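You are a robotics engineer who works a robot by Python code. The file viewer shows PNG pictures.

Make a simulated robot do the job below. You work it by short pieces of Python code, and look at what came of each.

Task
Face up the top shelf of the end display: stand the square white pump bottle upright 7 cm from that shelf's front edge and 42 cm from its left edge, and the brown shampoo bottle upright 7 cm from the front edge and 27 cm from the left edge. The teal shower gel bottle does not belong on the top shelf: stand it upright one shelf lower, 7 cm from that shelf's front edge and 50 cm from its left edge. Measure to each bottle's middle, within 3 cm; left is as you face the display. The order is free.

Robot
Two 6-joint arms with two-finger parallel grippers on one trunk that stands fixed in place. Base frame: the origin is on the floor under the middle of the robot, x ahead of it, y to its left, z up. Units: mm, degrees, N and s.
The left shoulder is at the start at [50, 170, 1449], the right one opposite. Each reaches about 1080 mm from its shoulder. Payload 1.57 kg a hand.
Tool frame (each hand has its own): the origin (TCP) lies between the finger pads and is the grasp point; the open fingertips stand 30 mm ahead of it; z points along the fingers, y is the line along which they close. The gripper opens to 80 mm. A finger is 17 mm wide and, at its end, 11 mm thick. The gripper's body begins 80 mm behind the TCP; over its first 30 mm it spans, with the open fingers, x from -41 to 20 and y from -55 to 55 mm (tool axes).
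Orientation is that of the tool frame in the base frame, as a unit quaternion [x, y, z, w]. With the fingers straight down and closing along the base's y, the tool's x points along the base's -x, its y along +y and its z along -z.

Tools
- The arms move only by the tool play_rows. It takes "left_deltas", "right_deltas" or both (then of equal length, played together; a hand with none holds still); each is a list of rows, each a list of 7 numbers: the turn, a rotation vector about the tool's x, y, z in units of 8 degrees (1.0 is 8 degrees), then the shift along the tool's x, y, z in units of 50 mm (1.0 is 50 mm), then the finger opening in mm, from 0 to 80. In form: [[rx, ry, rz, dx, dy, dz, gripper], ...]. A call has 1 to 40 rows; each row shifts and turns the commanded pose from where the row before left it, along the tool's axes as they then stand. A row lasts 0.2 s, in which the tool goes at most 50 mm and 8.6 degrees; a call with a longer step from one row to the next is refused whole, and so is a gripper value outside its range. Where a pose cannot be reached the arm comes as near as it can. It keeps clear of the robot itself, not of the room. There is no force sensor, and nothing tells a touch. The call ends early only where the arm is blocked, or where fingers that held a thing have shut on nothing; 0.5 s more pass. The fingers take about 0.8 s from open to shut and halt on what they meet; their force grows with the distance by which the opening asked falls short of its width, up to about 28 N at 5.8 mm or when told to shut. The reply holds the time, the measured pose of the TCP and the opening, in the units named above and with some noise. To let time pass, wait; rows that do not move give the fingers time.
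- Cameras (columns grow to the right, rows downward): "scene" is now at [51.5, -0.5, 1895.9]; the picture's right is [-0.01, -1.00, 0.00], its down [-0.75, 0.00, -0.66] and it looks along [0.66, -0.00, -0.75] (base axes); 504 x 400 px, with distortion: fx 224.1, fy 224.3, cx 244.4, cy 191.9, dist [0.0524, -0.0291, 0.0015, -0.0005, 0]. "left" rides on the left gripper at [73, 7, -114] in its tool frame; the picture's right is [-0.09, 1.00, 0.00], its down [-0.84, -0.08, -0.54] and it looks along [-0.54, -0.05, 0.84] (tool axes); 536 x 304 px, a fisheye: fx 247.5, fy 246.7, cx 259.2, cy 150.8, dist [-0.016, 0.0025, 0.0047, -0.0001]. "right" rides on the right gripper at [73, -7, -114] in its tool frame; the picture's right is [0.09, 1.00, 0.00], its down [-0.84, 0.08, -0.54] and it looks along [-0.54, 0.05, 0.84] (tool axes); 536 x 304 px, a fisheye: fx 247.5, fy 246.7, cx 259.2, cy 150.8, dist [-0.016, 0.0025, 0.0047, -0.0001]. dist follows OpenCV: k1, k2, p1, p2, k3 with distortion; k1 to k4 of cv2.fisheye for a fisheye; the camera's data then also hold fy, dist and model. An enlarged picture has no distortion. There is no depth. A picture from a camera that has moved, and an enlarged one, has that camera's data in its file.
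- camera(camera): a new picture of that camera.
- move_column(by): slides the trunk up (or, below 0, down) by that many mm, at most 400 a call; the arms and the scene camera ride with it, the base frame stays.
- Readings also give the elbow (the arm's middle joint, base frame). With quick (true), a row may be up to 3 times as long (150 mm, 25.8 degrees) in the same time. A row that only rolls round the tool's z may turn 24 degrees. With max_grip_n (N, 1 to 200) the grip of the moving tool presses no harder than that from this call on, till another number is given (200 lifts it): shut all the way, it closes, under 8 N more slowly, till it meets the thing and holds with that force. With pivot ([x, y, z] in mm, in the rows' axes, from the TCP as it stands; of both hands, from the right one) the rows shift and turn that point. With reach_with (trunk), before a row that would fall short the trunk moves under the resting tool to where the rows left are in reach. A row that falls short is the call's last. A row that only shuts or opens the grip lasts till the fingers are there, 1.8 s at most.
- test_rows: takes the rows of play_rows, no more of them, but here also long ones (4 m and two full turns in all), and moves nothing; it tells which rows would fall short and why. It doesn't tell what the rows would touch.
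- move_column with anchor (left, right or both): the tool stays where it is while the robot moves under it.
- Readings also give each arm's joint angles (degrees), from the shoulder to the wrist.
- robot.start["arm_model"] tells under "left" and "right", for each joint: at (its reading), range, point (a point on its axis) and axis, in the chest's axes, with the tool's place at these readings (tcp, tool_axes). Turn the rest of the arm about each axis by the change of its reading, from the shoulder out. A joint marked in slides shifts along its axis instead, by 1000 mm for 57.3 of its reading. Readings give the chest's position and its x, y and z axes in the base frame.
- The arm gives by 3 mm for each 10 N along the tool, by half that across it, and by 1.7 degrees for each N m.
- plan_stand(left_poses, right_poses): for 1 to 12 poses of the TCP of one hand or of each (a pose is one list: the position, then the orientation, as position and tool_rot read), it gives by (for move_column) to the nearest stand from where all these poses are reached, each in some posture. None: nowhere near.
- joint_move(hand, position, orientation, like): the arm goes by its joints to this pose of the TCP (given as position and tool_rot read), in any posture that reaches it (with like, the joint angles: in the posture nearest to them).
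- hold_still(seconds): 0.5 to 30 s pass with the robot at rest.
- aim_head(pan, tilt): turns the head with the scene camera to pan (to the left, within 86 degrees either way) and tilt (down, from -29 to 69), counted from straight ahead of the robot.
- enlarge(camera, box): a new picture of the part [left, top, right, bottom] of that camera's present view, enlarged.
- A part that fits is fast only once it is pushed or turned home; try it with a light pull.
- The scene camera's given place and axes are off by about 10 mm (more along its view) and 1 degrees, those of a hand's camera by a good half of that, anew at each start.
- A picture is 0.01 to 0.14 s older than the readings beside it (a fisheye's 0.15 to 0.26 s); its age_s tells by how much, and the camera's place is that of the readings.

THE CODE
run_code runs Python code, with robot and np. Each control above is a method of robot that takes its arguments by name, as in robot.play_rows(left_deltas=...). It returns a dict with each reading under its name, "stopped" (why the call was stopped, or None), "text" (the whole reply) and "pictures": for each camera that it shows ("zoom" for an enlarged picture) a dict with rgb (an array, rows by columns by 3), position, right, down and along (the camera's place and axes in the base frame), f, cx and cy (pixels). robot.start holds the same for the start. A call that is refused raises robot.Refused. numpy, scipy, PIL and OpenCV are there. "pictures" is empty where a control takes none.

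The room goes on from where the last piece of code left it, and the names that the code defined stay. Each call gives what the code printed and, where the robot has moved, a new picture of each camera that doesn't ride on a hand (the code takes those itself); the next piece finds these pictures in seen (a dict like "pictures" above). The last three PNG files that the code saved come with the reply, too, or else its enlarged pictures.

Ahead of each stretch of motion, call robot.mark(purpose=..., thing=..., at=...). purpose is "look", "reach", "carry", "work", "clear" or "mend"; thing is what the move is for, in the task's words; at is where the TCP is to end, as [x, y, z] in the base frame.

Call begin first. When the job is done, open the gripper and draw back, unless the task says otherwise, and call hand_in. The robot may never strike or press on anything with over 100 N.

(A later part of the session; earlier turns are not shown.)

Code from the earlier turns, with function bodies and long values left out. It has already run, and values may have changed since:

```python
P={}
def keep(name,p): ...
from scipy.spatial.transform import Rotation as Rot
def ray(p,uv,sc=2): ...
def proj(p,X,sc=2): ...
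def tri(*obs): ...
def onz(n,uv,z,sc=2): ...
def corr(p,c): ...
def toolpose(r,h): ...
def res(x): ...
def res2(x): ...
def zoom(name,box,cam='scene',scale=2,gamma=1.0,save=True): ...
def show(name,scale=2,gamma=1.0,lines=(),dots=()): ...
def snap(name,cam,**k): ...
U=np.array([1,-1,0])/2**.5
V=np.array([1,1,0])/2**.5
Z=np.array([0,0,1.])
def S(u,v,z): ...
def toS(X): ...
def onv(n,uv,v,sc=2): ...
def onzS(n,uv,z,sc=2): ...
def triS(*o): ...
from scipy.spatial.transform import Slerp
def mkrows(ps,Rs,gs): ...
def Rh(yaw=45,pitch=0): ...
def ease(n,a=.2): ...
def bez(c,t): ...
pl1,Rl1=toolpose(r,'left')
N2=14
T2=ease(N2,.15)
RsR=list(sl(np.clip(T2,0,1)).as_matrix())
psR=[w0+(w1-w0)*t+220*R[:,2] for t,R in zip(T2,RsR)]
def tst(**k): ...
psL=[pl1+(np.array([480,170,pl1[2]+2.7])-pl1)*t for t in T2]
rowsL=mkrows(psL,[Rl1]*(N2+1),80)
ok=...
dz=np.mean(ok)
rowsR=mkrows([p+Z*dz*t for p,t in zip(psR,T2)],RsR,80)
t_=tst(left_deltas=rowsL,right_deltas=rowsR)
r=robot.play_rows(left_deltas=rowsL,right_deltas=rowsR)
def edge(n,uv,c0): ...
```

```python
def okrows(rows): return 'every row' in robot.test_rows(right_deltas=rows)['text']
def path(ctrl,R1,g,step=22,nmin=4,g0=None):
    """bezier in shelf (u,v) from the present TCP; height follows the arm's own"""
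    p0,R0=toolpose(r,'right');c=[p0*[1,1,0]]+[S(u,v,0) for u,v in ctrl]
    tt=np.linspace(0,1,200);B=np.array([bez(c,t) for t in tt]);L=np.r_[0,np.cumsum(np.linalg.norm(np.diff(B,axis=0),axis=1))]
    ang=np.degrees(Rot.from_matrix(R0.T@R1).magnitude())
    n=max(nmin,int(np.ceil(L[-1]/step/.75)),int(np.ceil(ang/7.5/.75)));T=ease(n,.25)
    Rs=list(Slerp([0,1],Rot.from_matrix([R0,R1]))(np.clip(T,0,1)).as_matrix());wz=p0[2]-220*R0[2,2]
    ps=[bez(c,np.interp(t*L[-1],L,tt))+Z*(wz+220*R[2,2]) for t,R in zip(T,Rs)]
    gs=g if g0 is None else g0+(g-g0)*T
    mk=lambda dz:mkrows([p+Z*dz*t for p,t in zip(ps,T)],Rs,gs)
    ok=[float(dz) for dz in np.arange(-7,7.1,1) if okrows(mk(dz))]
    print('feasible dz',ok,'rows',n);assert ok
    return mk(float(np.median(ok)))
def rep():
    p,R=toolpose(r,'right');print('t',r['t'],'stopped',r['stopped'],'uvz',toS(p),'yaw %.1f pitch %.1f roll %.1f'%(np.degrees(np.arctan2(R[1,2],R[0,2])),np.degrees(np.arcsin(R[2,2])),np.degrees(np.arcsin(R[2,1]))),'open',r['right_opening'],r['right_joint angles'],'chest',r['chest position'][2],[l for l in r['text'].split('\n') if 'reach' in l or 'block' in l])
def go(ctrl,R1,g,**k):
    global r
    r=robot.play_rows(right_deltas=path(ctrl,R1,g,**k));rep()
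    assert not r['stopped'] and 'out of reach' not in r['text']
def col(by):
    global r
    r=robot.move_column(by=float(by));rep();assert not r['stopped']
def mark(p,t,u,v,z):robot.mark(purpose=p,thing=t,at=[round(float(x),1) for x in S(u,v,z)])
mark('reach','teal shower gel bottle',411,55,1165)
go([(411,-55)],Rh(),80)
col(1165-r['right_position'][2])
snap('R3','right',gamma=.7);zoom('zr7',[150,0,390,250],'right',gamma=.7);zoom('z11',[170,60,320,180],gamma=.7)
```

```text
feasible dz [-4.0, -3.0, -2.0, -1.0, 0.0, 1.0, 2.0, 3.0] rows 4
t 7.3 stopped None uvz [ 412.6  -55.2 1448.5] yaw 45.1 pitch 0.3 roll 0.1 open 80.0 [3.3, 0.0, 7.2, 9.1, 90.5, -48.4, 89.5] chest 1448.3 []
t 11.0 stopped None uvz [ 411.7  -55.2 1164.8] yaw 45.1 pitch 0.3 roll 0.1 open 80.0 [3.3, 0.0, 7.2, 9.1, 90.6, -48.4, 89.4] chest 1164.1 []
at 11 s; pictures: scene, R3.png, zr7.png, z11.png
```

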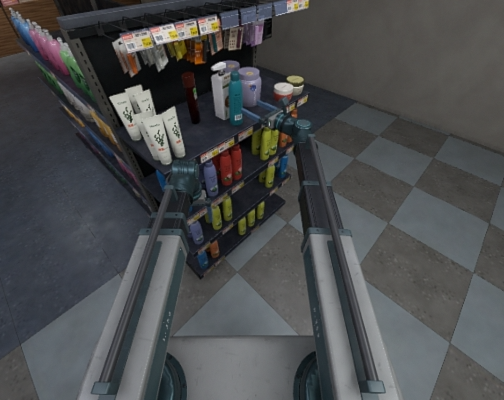

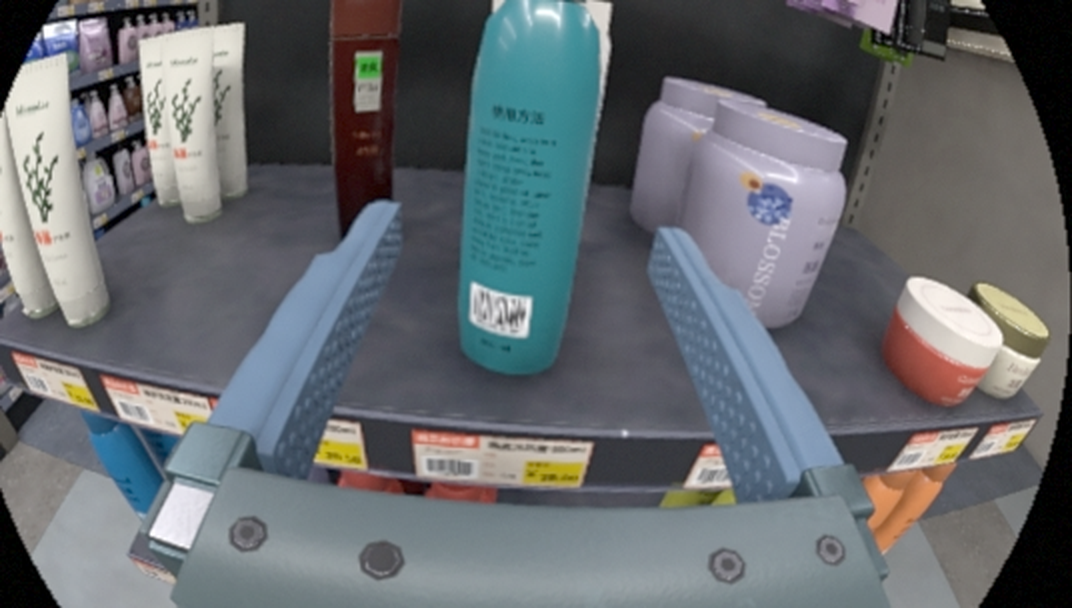

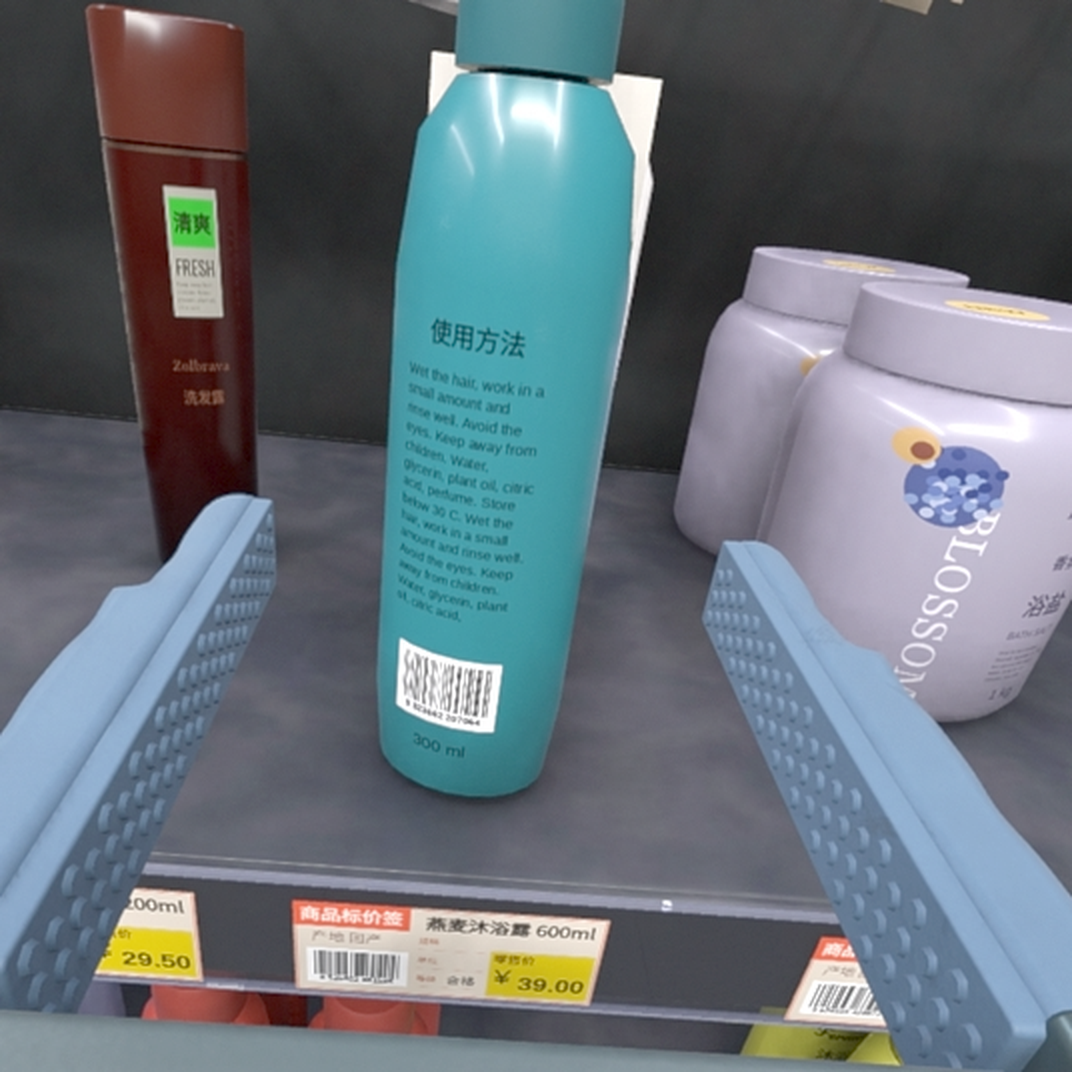

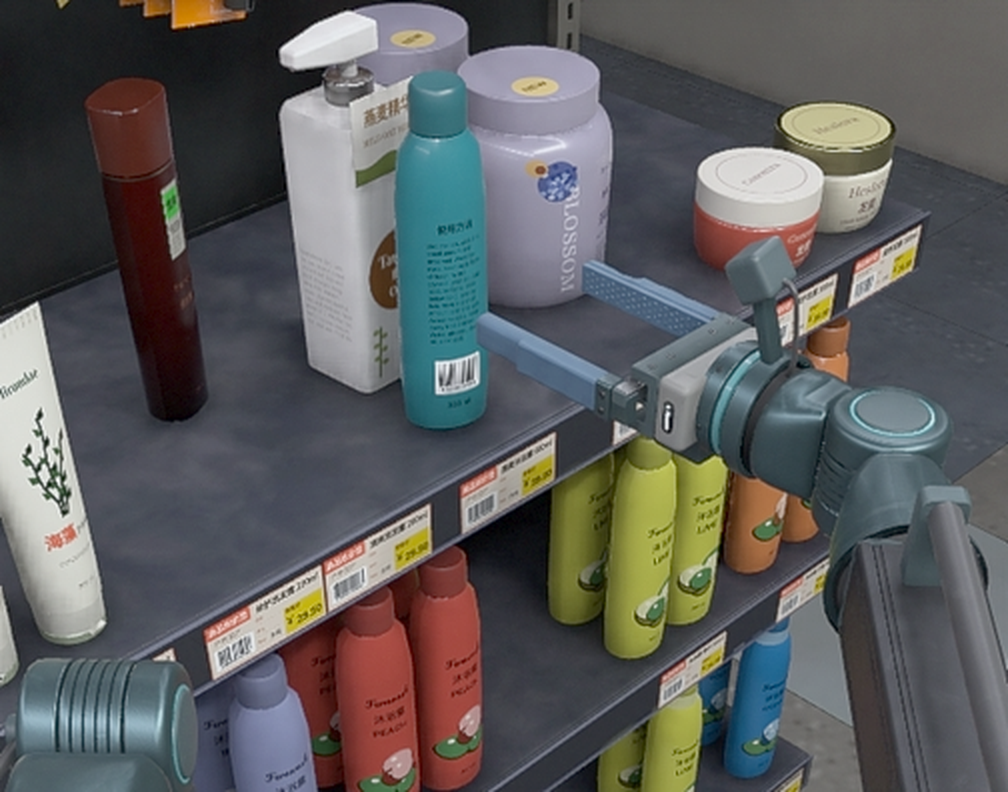

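```python
for n,uv in [('zr7',(388,400)),('zr7',(609,420)),('z11',(397,225)),('z11',(484,225))]:print('teal',n,edge(n,uv,(411,55)))
print('600 TL',triS(('zr7',(292,900)),('z11',(460,485)),('z3',(301,449))),'BR',triS(('zr7',(592,1006)),('z11',(554,480)),('z3',(415,414))))
print('barcode TL',triS(('zr7',(400,638)),('z11',(435,365)),('z10',(602,574))),'TR',triS(('zr7',(503,665)),('z11',(480,352)),('z10',(651,559))))
print('bottom',[onv('zr7',(460,797),v) for v in (28,31,34)])
print('edge',onzS('zr7',(450,877),1051),onzS('zr7',(450,888),1051),onzS('z11',(930,212),1051))
print('rail bottom',onv('zr7',(680,1018),-8))
zoom('zr8',[0,120,110,230],'right',gamma=.7);zoom('z12',[130,130,220,200],gamma=.7)
```

```text
teal zr7 {'view': -5, 'off': -28.1, 'z': 1172}
teal zr7 {'view': 10, 'off': 29.7, 'z': 1174}
teal z11 {'view': 41, 'off': -26.3, 'z': 1188}
teal z11 {'view': 45, 'off': 27.5, 'z': 1187}
600 TL (array([ 366.5,   -5. , 1048. ]), [0.4, 1.0, 1.4]) BR (array([ 457.7,   -4.1, 1009.6]), [0.4, 0.6, 0.8])
barcode TL (array([ 390.2,   41.8, 1107.6]), [0.4, 0.9, 0.6]) TR (array([ 419.6,   29.9, 1109. ]), [0.1, 0.5, 0.5])
bottom [array([ 411.8,   28. , 1062. ]), array([ 411.9,   31. , 1059.4]), array([ 412.1,   34. , 1056.9])]
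edge [ 410.4    5.4 1051. ] [ 410.5    1.2 1051. ] [ 916.     0.5 1051. ]
rail bottom [ 484.    -8.  1012.6]
at 11 s; pictures: zr8.png, z12.png
```

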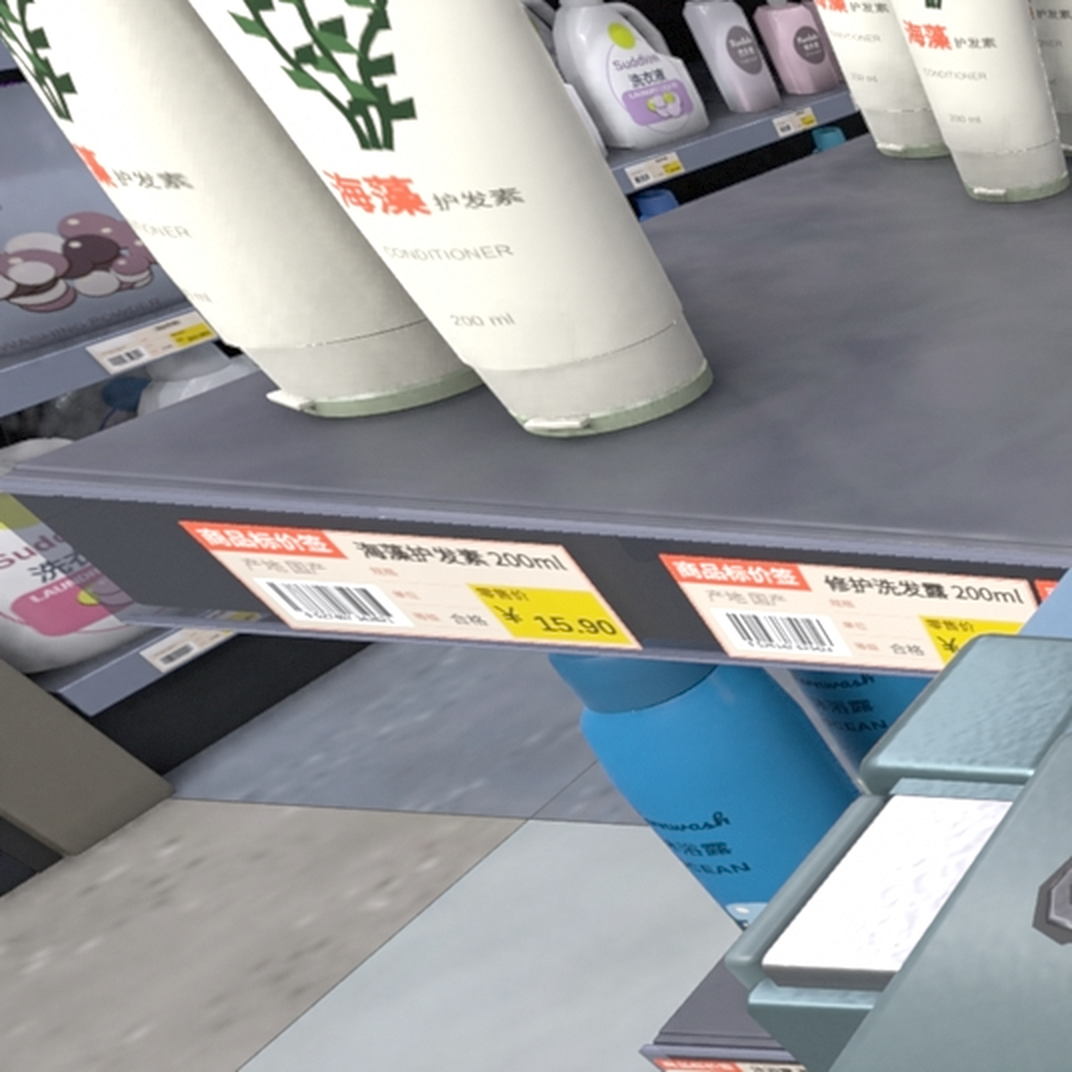

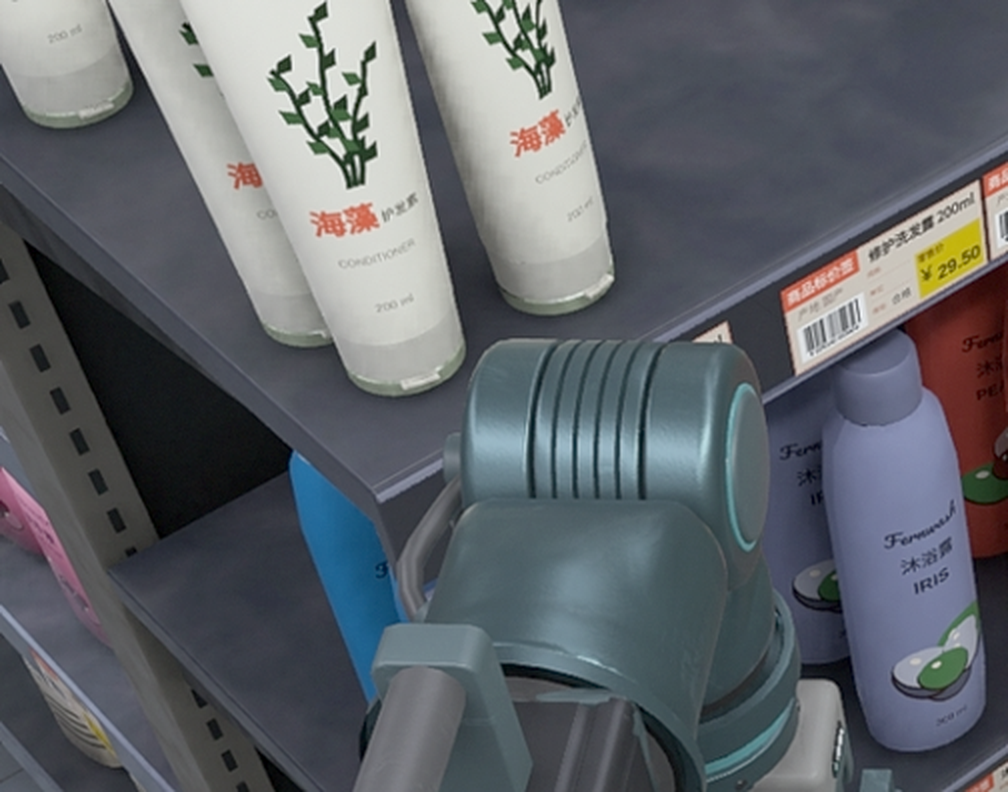

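```python
print('corner',onzS('z12',(378,498),1054),onzS('z12',(100,247),1054),onzS('z11',(930,212),1054))
def grip(g,**k):
    global r
    r=robot.play_rows(right_deltas=[[0,0,0,0,0,0,float(g)]],**k);rep()
go([(412,55)],Rh(),80)
grip(0)
zgT=r['right_position'][2];chT=r['chest position'][2]
snap('R4','right',gamma=.7);zoom('z13',[180,50,290,150],gamma=.7)
```

```text
corner [  -0.5   -2.2 1054. ] [  -0.1  178.3 1054. ] [ 909.9   -2.8 1054. ]
feasible dz [-3.0, -2.0, -1.0, 0.0, 1.0, 2.0, 3.0] rows 7
t 12.6 stopped None uvz [ 413.4   54.9 1164.8] yaw 45.1 pitch 0.1 roll 0.1 open 80.0 [-2.8, 0.0, 9.4, 11.3, 90.3, -42.3, 89.6] chest 1164.0 []
t 14.1 stopped None uvz [ 413.5   55.2 1164.7] yaw 45.1 pitch 0.1 roll -0.1 open 55.6 [-2.8, 0.0, 9.4, 11.3, 90.2, -42.2, 89.9] chest 1164.0 []
at 14 s; pictures: scene, R4.png, z13.png
```

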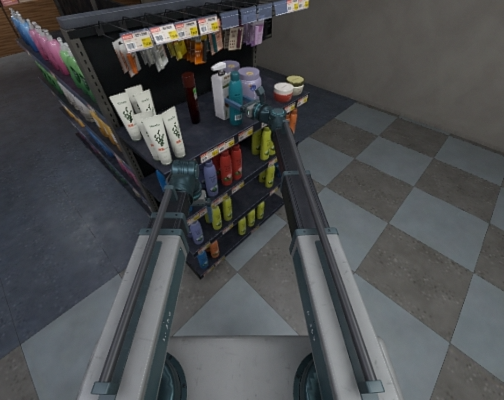

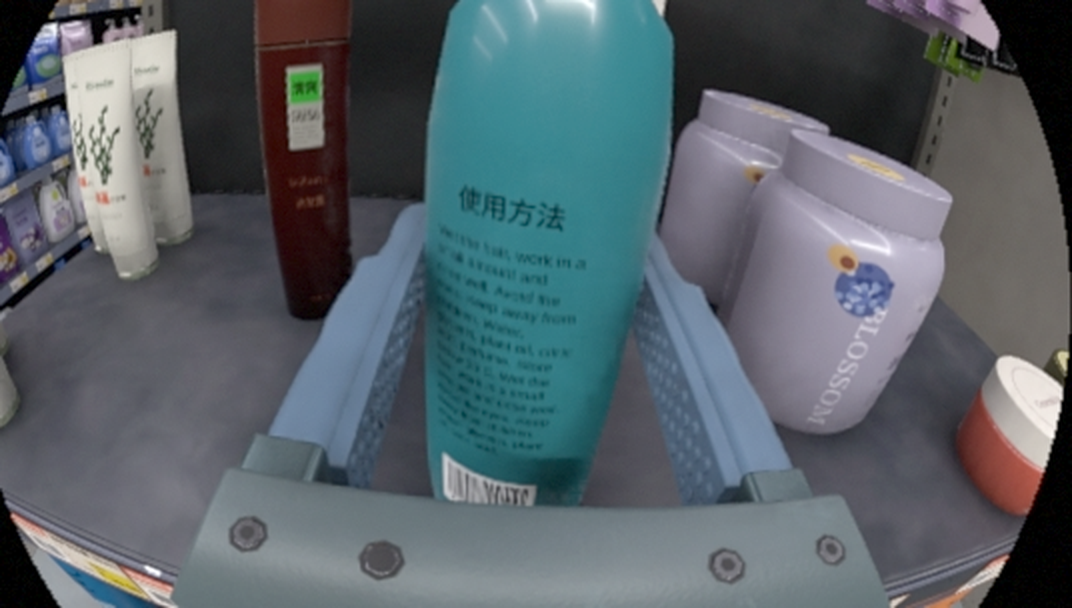

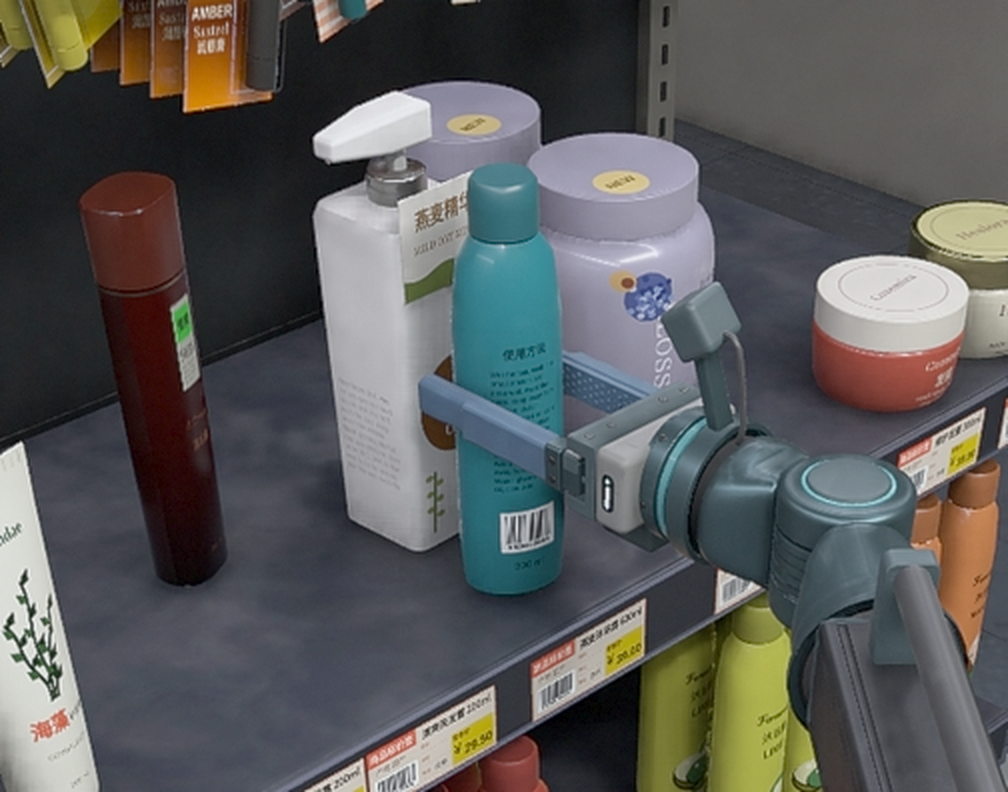

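```python
mark('carry','teal shower gel bottle',500,70,855)
col(15)
go([(420,-30),(500,-75)],Rh(),0)
assert r['right_opening']>50
zoom('z14',[200,80,320,180],gamma=.7)
col(-307)
snap('R5','right',gamma=.7);zoom('z15',[190,50,320,170],gamma=.6)
```

```text
t 15.0 stopped None uvz [ 412.6   55.5 1178.7] yaw 45.1 pitch 0.1 roll -0.1 open 57.1 [-2.9, 0.0, 9.4, 11.3, 90.3, -42.2, 89.9] chest 1180.2 []
feasible dz [-3.0, -2.0, -1.0, 0.0, 1.0, 2.0, 3.0, 4.0] rows 10
t 17.8 stopped None uvz [ 501.4  -75.  1178.5] yaw 45.0 pitch -0.0 roll -0.2 open 55.8 [9.0, 0.0, 8.8, 10.6, 90.1, -54.1, 90.0] chest 1180.1 []
t 21.6 stopped None uvz [499.6 -75.5 872.4] yaw 45.0 pitch 0.1 roll 0.0 open 55.8 [9.0, 0.0, 8.8, 10.6, 90.3, -54.1, 89.6] chest 872.4 []
at 22 s; pictures: scene, z14.png, R5.png, z15.png
```

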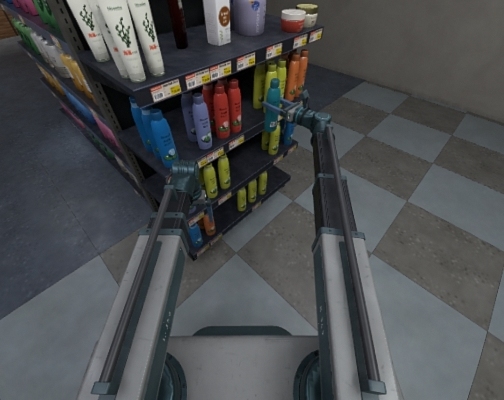

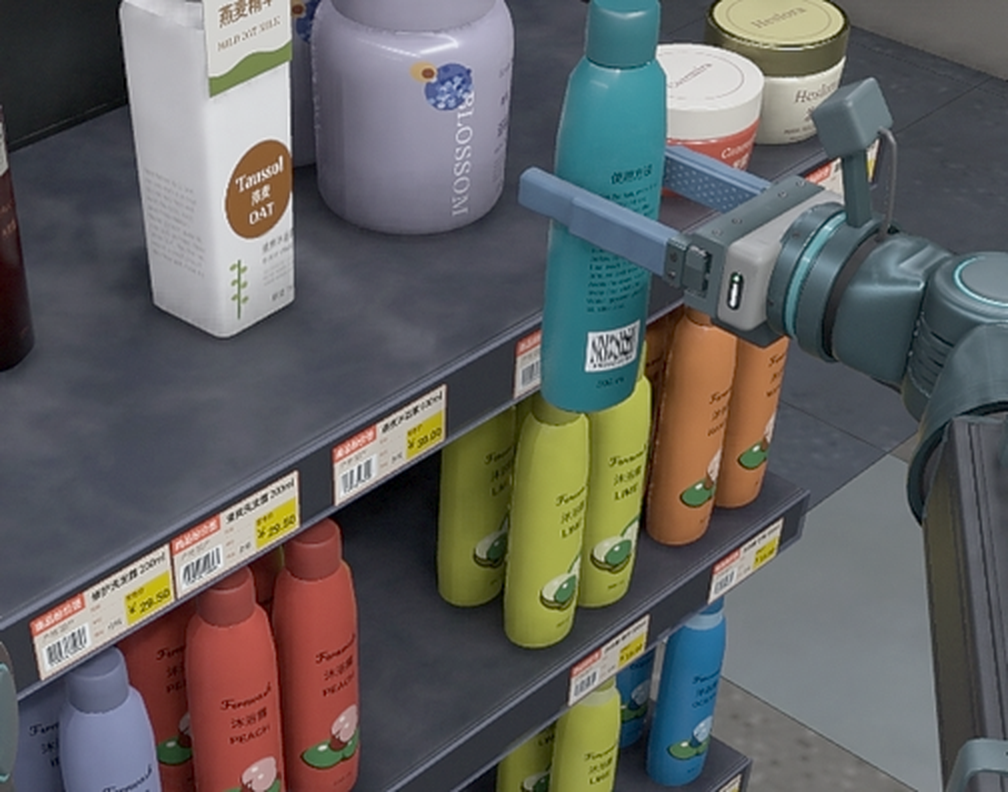

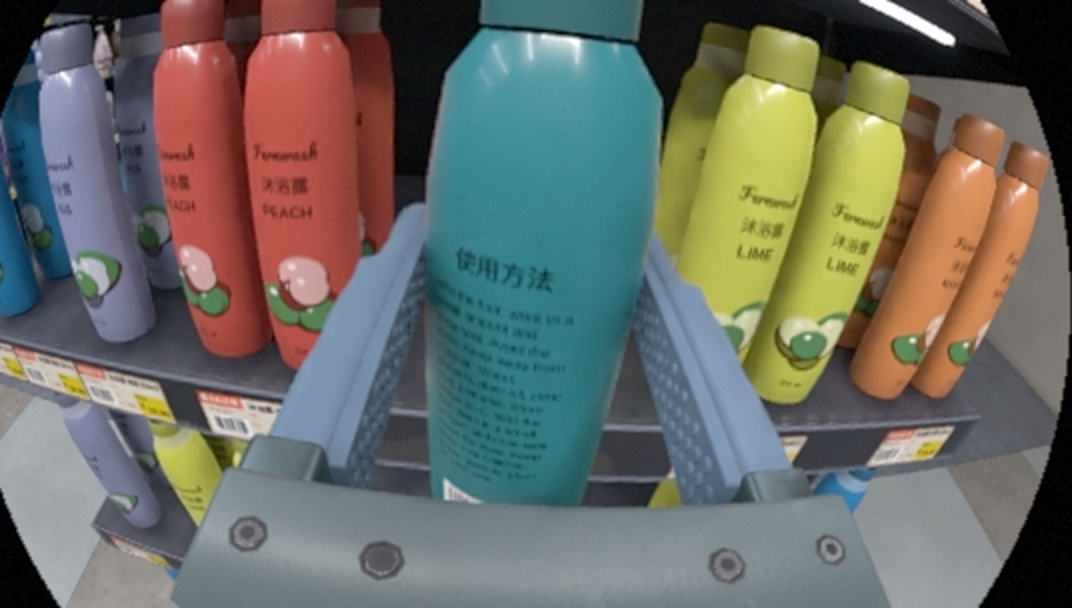

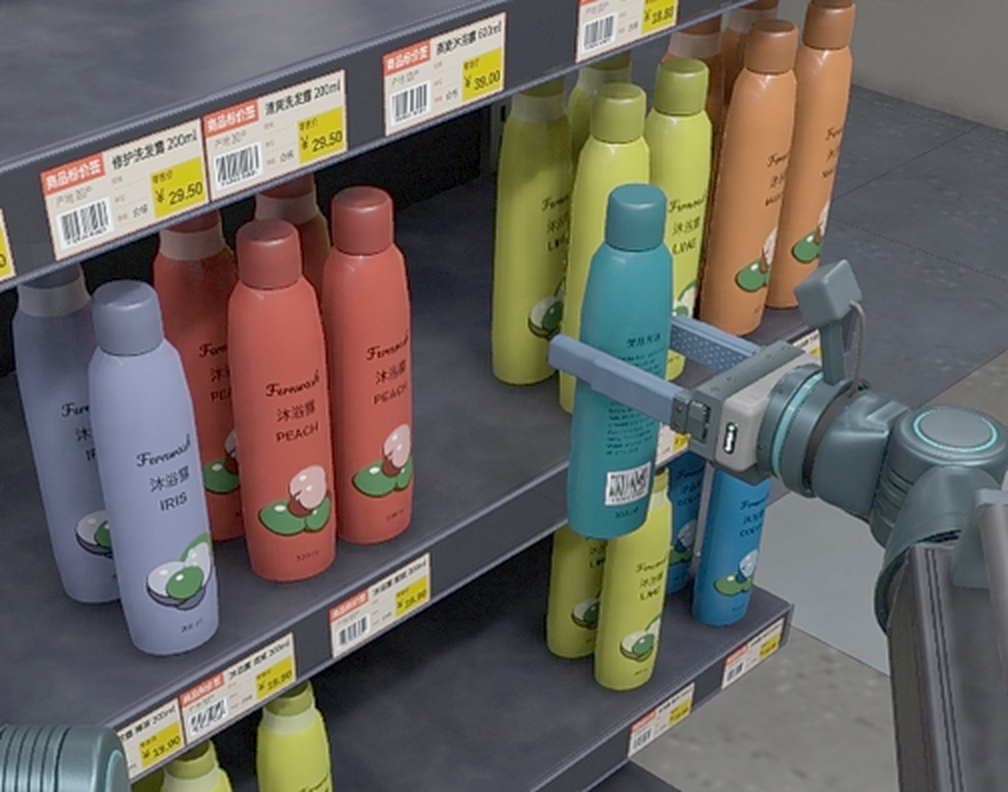

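```python
zoom('z16',[245,65,315,130],gamma=.6);zoom('zr9',[150,0,400,290],'right',gamma=.7);zoom('zr10',[40,130,160,250],'right',gamma=.7)
print('text at grasp',triS(('R4',(512,209)),('z13',(525,352))),'now',triS(('R5',(504,270)),('z15',(644,341))))
print('cap',onv('z13',(502,180),54),onv('z15',(636,197),-76.5))
print('barcode TL',onv('z13',(499,515),42),onv('z14',(589,333),-88),onv('z15',(608,475),-88.5))
print('bottom',onv('z13',(510,595),37),onv('z14',(587,412),-93),onv('z15',(603,539),-93.5))
```

```text
text at grasp (array([ 403.8,   33.1, 1194. ]), [1.3, 1.3]) now (array([489.6, -97.3, 887.3]), [0.4, 0.4])
cap [ 410.8   54.  1269.9] [495.2 -76.5 963.5]
barcode TL [ 390.1   42.  1108.2] [ 479.6  -88.  1106.9] [478.3 -88.5 799.4]
bottom [ 391.7   37.  1061.2] [ 478.1  -93.  1060.8] [473.  -93.5 756.7]
at 22 s; pictures: z16.png, zr9.png, zr10.png
```

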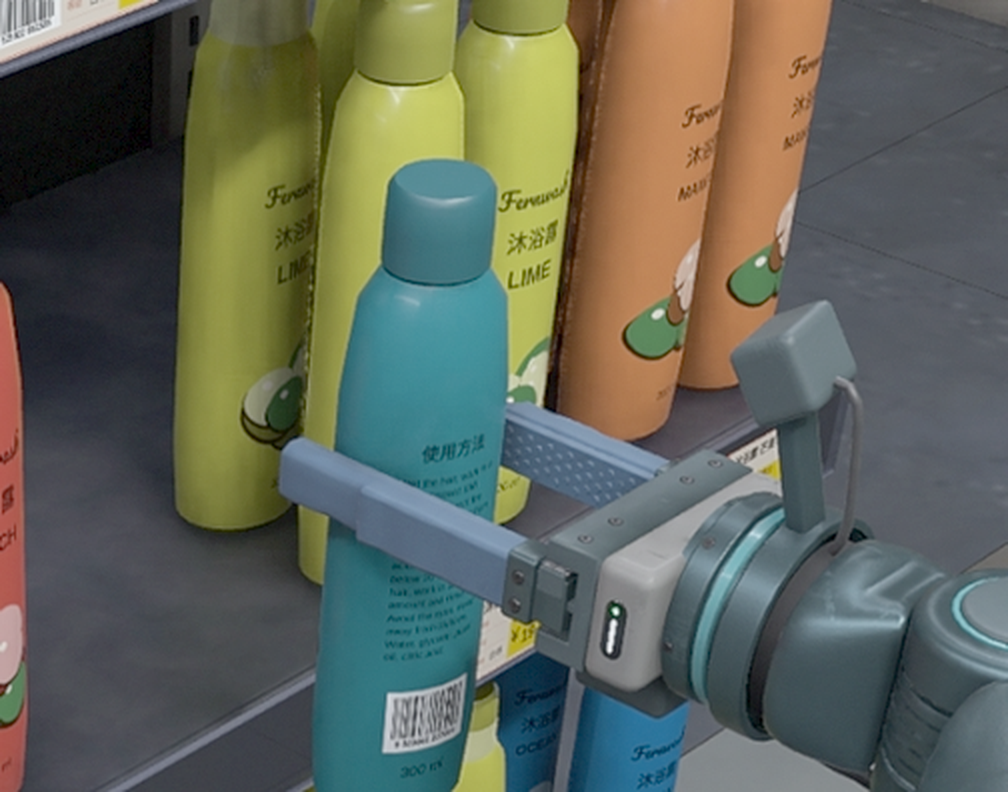

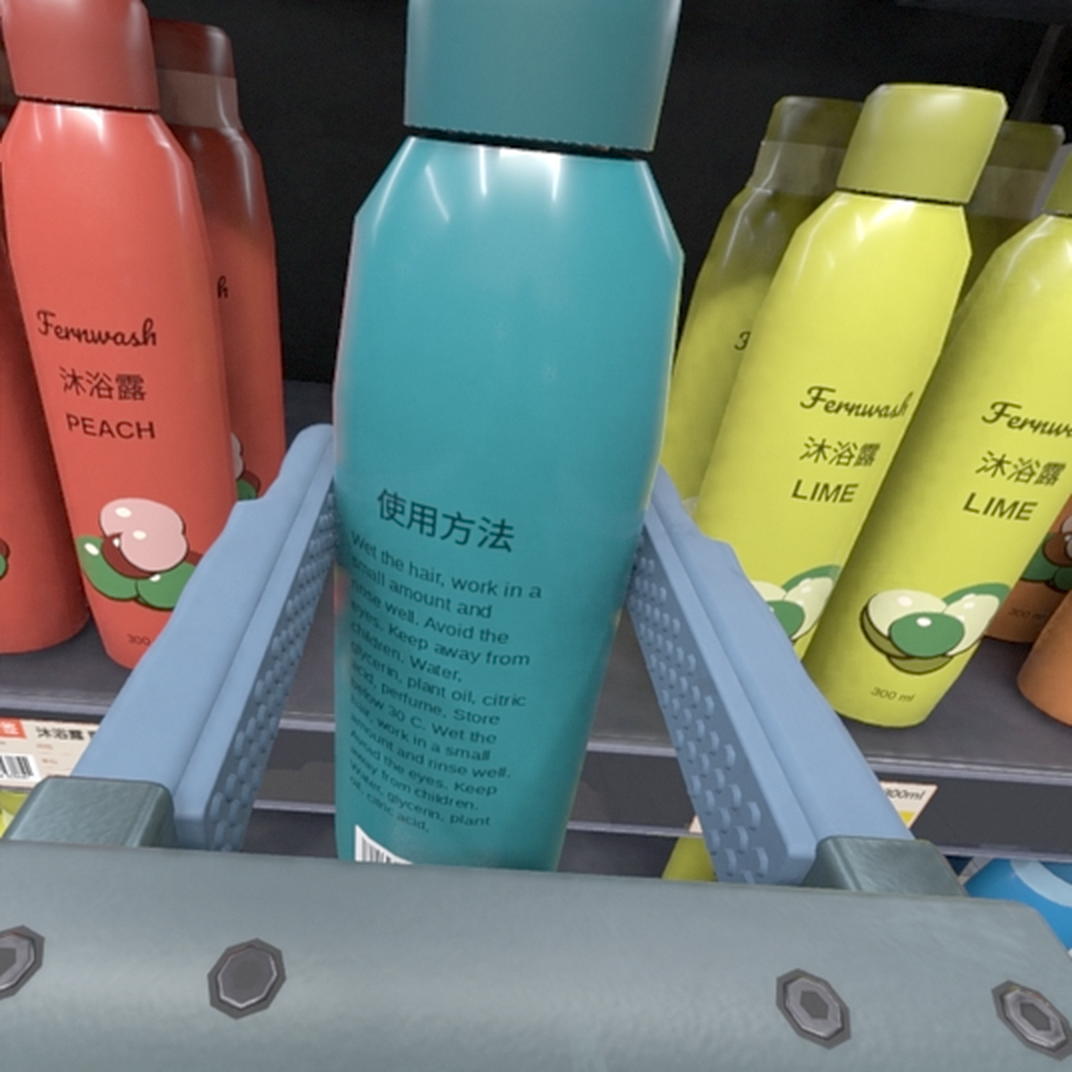

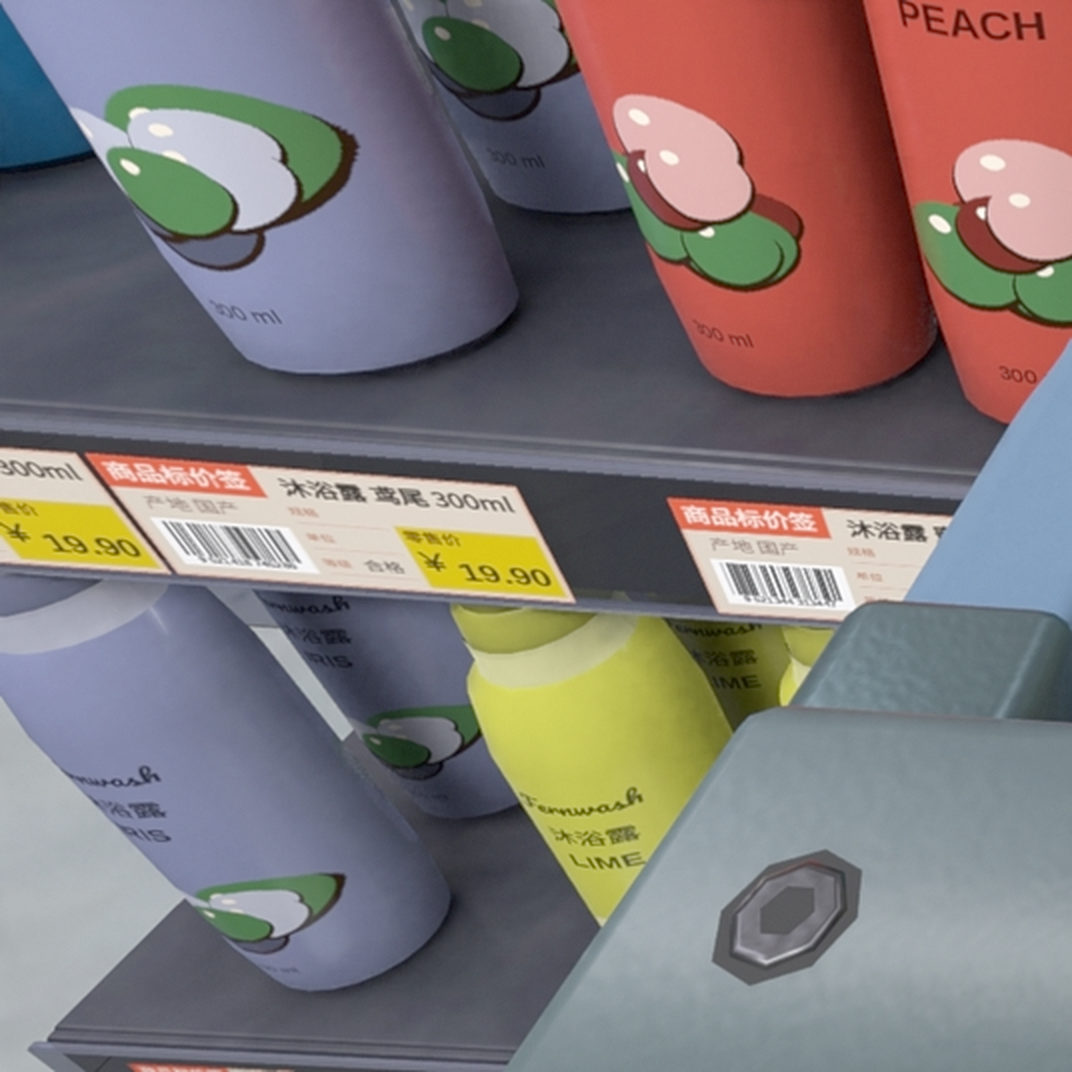

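```python
print('peach TL',triS(('zr10',(667,497)),('z15',(330,607))),'iris TR',triS(('zr10',(516,487)),('z15',(294,632))),'iris TL',triS(('zr10',(84,453)),('z15',(178,695))))
print('top tag',triS(('zr7',(292,900)),('z15',(384,56))), onv('z15',(384,56),-5),onv('z15',(330,607),-5))
print('300ml peach1',triS(('zr10',(724,335)),('z15',(307,556))),'teal',triS(('zr7',(438,745)),('z11',(459,404))))
print('lime cap',triS(('zr9',(938,88)),('z15',(619,93))),'red cap',onzS('z15',(362,198),961))
print('lime left edge',edge('zr9',(730,380),(610,50)),edge('zr9',(690,310),(610,120)),'red right',edge('zr9',(226,380),(385,50)))
```

```text
peach TL (array([310.3,  -4.3, 739.3]), [1.3, 1.3]) iris TR (array([278.1,  -4.7, 737.9]), [0.2, 0.2]) iris TL (array([186.5,  -2.5, 737.4]), [1.0, 1.0])
top tag (array([ 367.1,   -5.8, 1049.3]), [0.1, 0.1]) [ 367.9   -5.  1049. ] [308.9  -5.  741.7]
300ml peach1 (array([314.4,  20.6, 764.6]), [0.6, 0.6]) teal (array([ 403.7,   33.6, 1076.6]), [0.2, 0.2])
lime cap (array([615.4,  39.4, 959.6]), [2.6, 2.6]) red cap [388.7  38.  961. ]
lime left edge {'view': 22, 'off': -22.3, 'z': 869} {'view': 18, 'off': -20.3, 'z': 879} red right {'view': -18, 'off': 25.0, 'z': 852}
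at 22 s; pictures: none, as the robot has not moved
```

```python
def arc(ctrl,yaw1,g,bump,n,up=.25,down=.25):
    global r
    p0,R0=toolpose(r,'right');c=[p0*[1,1,0]]+[S(u,v,0) for u,v in ctrl];T=ease(n,.3)
    sm=lambda x:(lambda y:y*y*(3-2*y))(np.clip(x,0,1))
    Rb=Slerp([0,1],Rot.from_matrix([R0,Rh(yaw1)]))(np.clip(T,0,1)).as_matrix()
    Rs=[R@Rot.from_rotvec([0,np.radians(bump*min(sm(t/up),sm((1-t)/down))),0]).as_matrix() for R,t in zip(Rb,T)]
    wz=p0[2]-220*R0[2,2];ps=[bez(c,t)+Z*(wz+220*R[2,2]) for t,R in zip(T,Rs)]
    print(np.array([toS(p) for p in ps]).T)
    assert min(p[2] for p in ps)>min(ps[0][2],ps[-1][2])-.5
    mk=lambda dz:mkrows([p+Z*dz*t for p,t in zip(ps,T)],Rs,g)
    ok=[float(dz) for dz in np.arange(-7,7.1,1) if okrows(mk(dz))];print(ok);assert ok
    r=robot.play_rows(right_deltas=mk(float(np.median(ok))));rep()
    assert not r['stopped'] and 'out of reach' not in r['text']
arc([(500,69)],45,0,3.5,11,up=.22)
snap('R6','right',gamma=.7);zoom('z17',[215,55,305,140],gamma=.6)
```

```text
[[499.6 499.6 499.7 499.7 499.8 499.8 499.8 499.9 499.9 500.  500.  500. ]
 [-75.5 -72.7 -64.2 -50.  -31.3 -12.6   6.1  24.8  43.5  57.7  66.2  69. ]
 [872.4 872.7 876.3 884.4 885.7 885.7 885.7 885.6 882.8 875.3 872.4 872.1]]
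[-3.0, -2.0, -1.0, 0.0, 1.0, 2.0, 3.0, 4.0]
t 24.4 stopped None uvz [500.6  70.3 871.3] yaw 45.0 pitch 0.2 roll 0.2 open 55.8 [1.0, 0.0, 11.6, 13.3, 90.2, -46.1, 89.6] chest 872.6 []
at 24 s; pictures: scene, R6.png, z17.png
```

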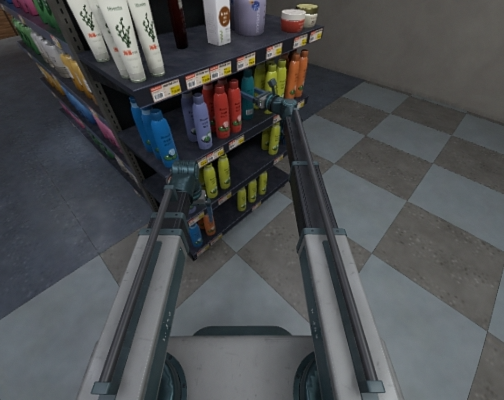

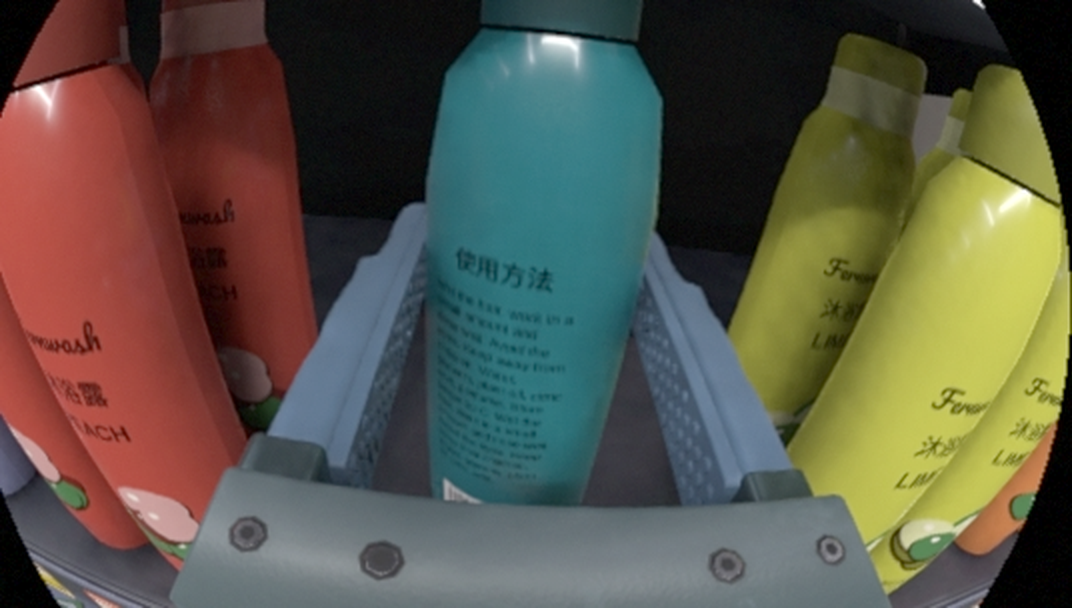

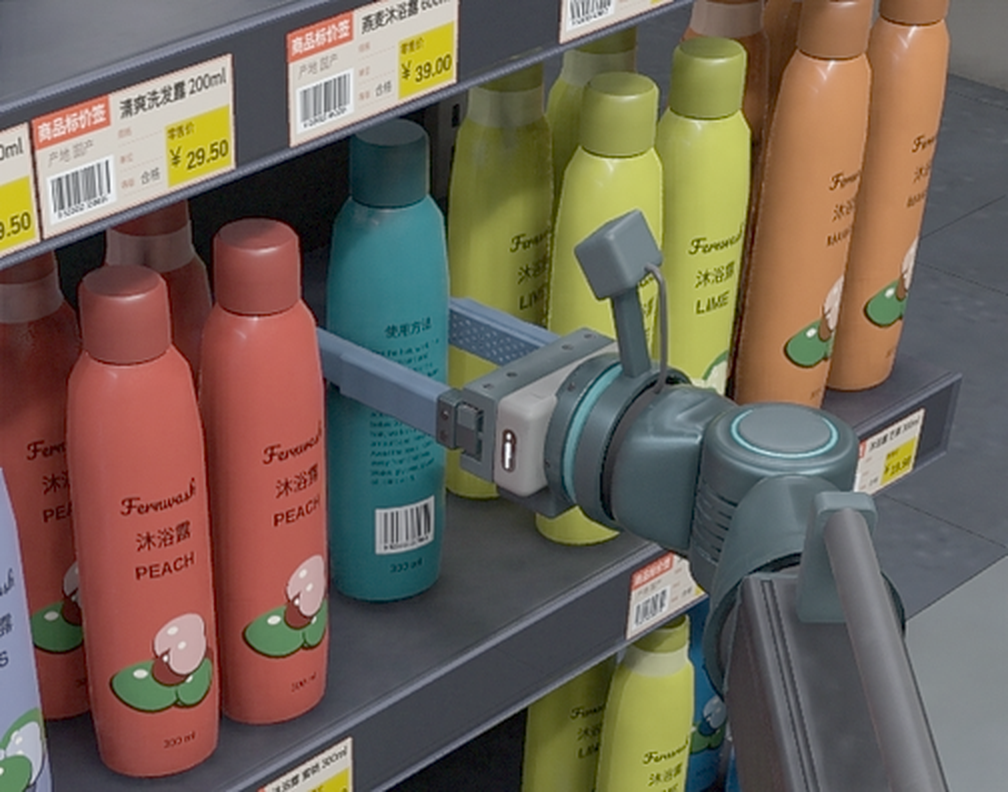

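```python
col(-4.5)
snap('R7','right',gamma=.7)
mark('clear','teal shower gel bottle',430,-65,868)
grip(80)
snap('R8','right',gamma=.7);zoom('z18',[215,55,305,140],gamma=.6)
```

```text
t 25.0 stopped None uvz [500.5  69.4 871.3] yaw 45.1 pitch 0.4 roll -0.0 open 55.8 [1.0, 0.0, 11.6, 13.3, 90.5, -46.1, 89.6] chest 869.6 []
t 25.8 stopped None uvz [500.6  70.1 868.4] yaw 45.2 pitch 0.3 roll 0.0 open 79.8 [0.9, 0.0, 11.6, 13.3, 90.4, -46.1, 89.6] chest 869.1 []
at 26 s; pictures: scene, R7.png, R8.png, z18.png
```

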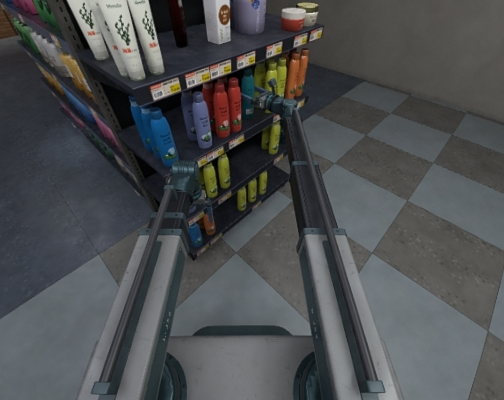

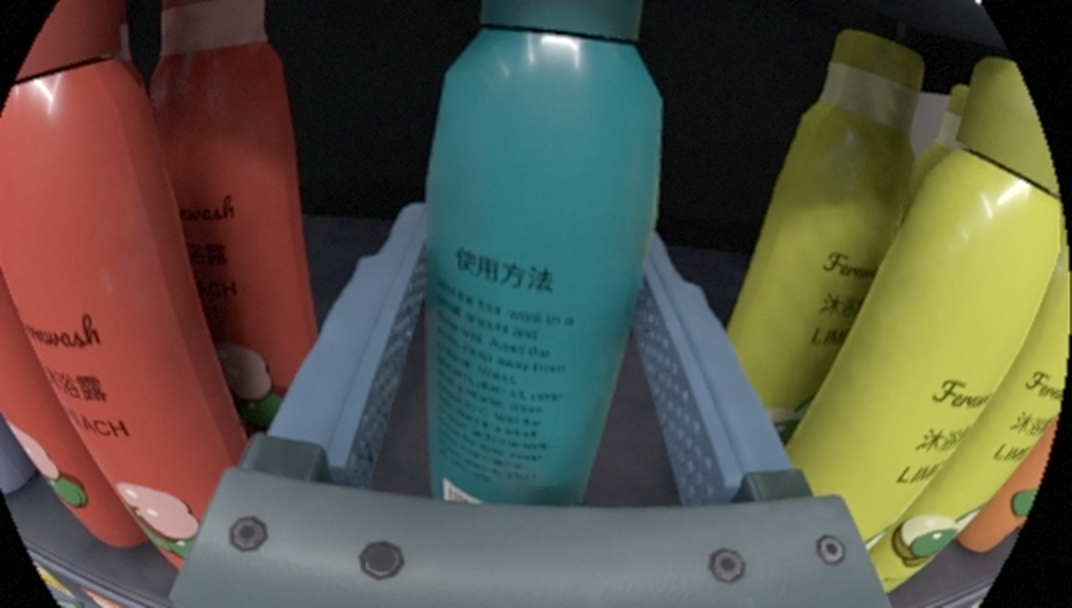

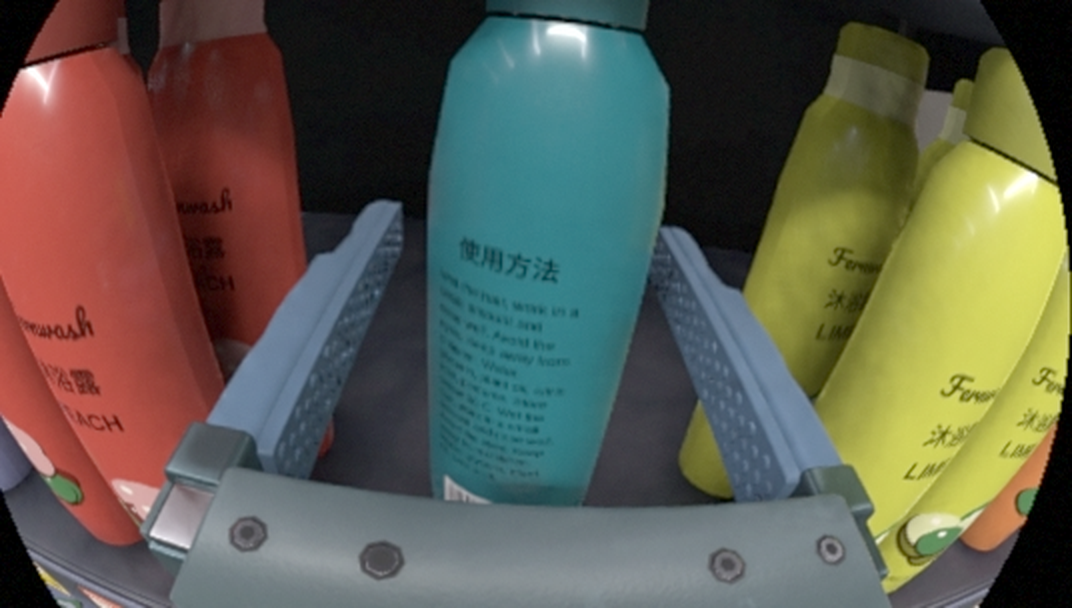

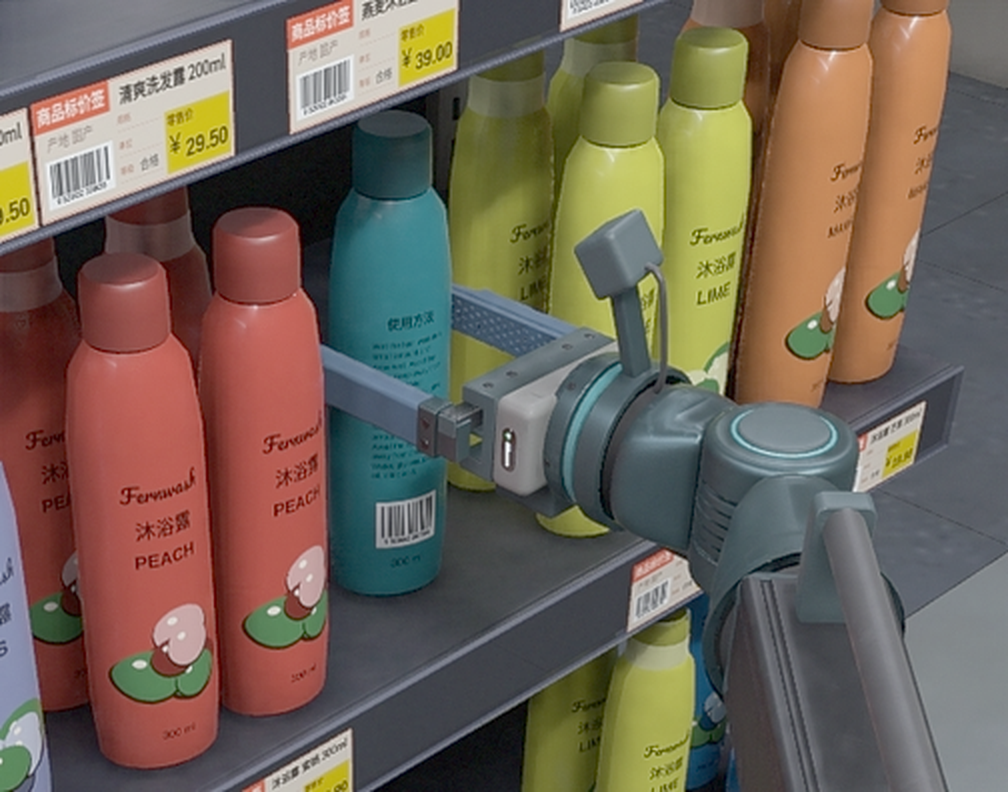

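```python
go([(500.5,-20),(500,-70),(431,-70)],Rh(48.7),80)
snap('R9','right',gamma=.7);zoom('zr11',[200,0,440,250],'right',gamma=.7,save=False);zoom('z19',[215,55,305,140],gamma=.6,save=False)
mark('reach','square white pump bottle',417,141,1165)
col(1165-r['right_position'][2])
zoom('zr12',[140,0,380,250],'right',gamma=1);zoom('z20',[170,50,280,150],gamma=.8)
```

```text
feasible dz [-3.0, -2.0, -1.0, 0.0, 1.0, 2.0, 3.0] rows 11
t 28.3 stopped None uvz [431.8 -70.1 867.1] yaw 48.8 pitch 0.0 roll 0.0 open 79.8 [6.0, 0.0, 7.8, 9.4, 89.9, -54.7, 90.0] chest 869.3 []
t 32.2 stopped None uvz [ 432.6  -69.4 1164.6] yaw 48.7 pitch -0.0 roll 0.1 open 79.8 [6.0, 0.0, 7.8, 9.4, 89.9, -54.7, 90.0] chest 1165.8 []
at 32 s; pictures: scene, R9.png, zr12.png, z20.png
```

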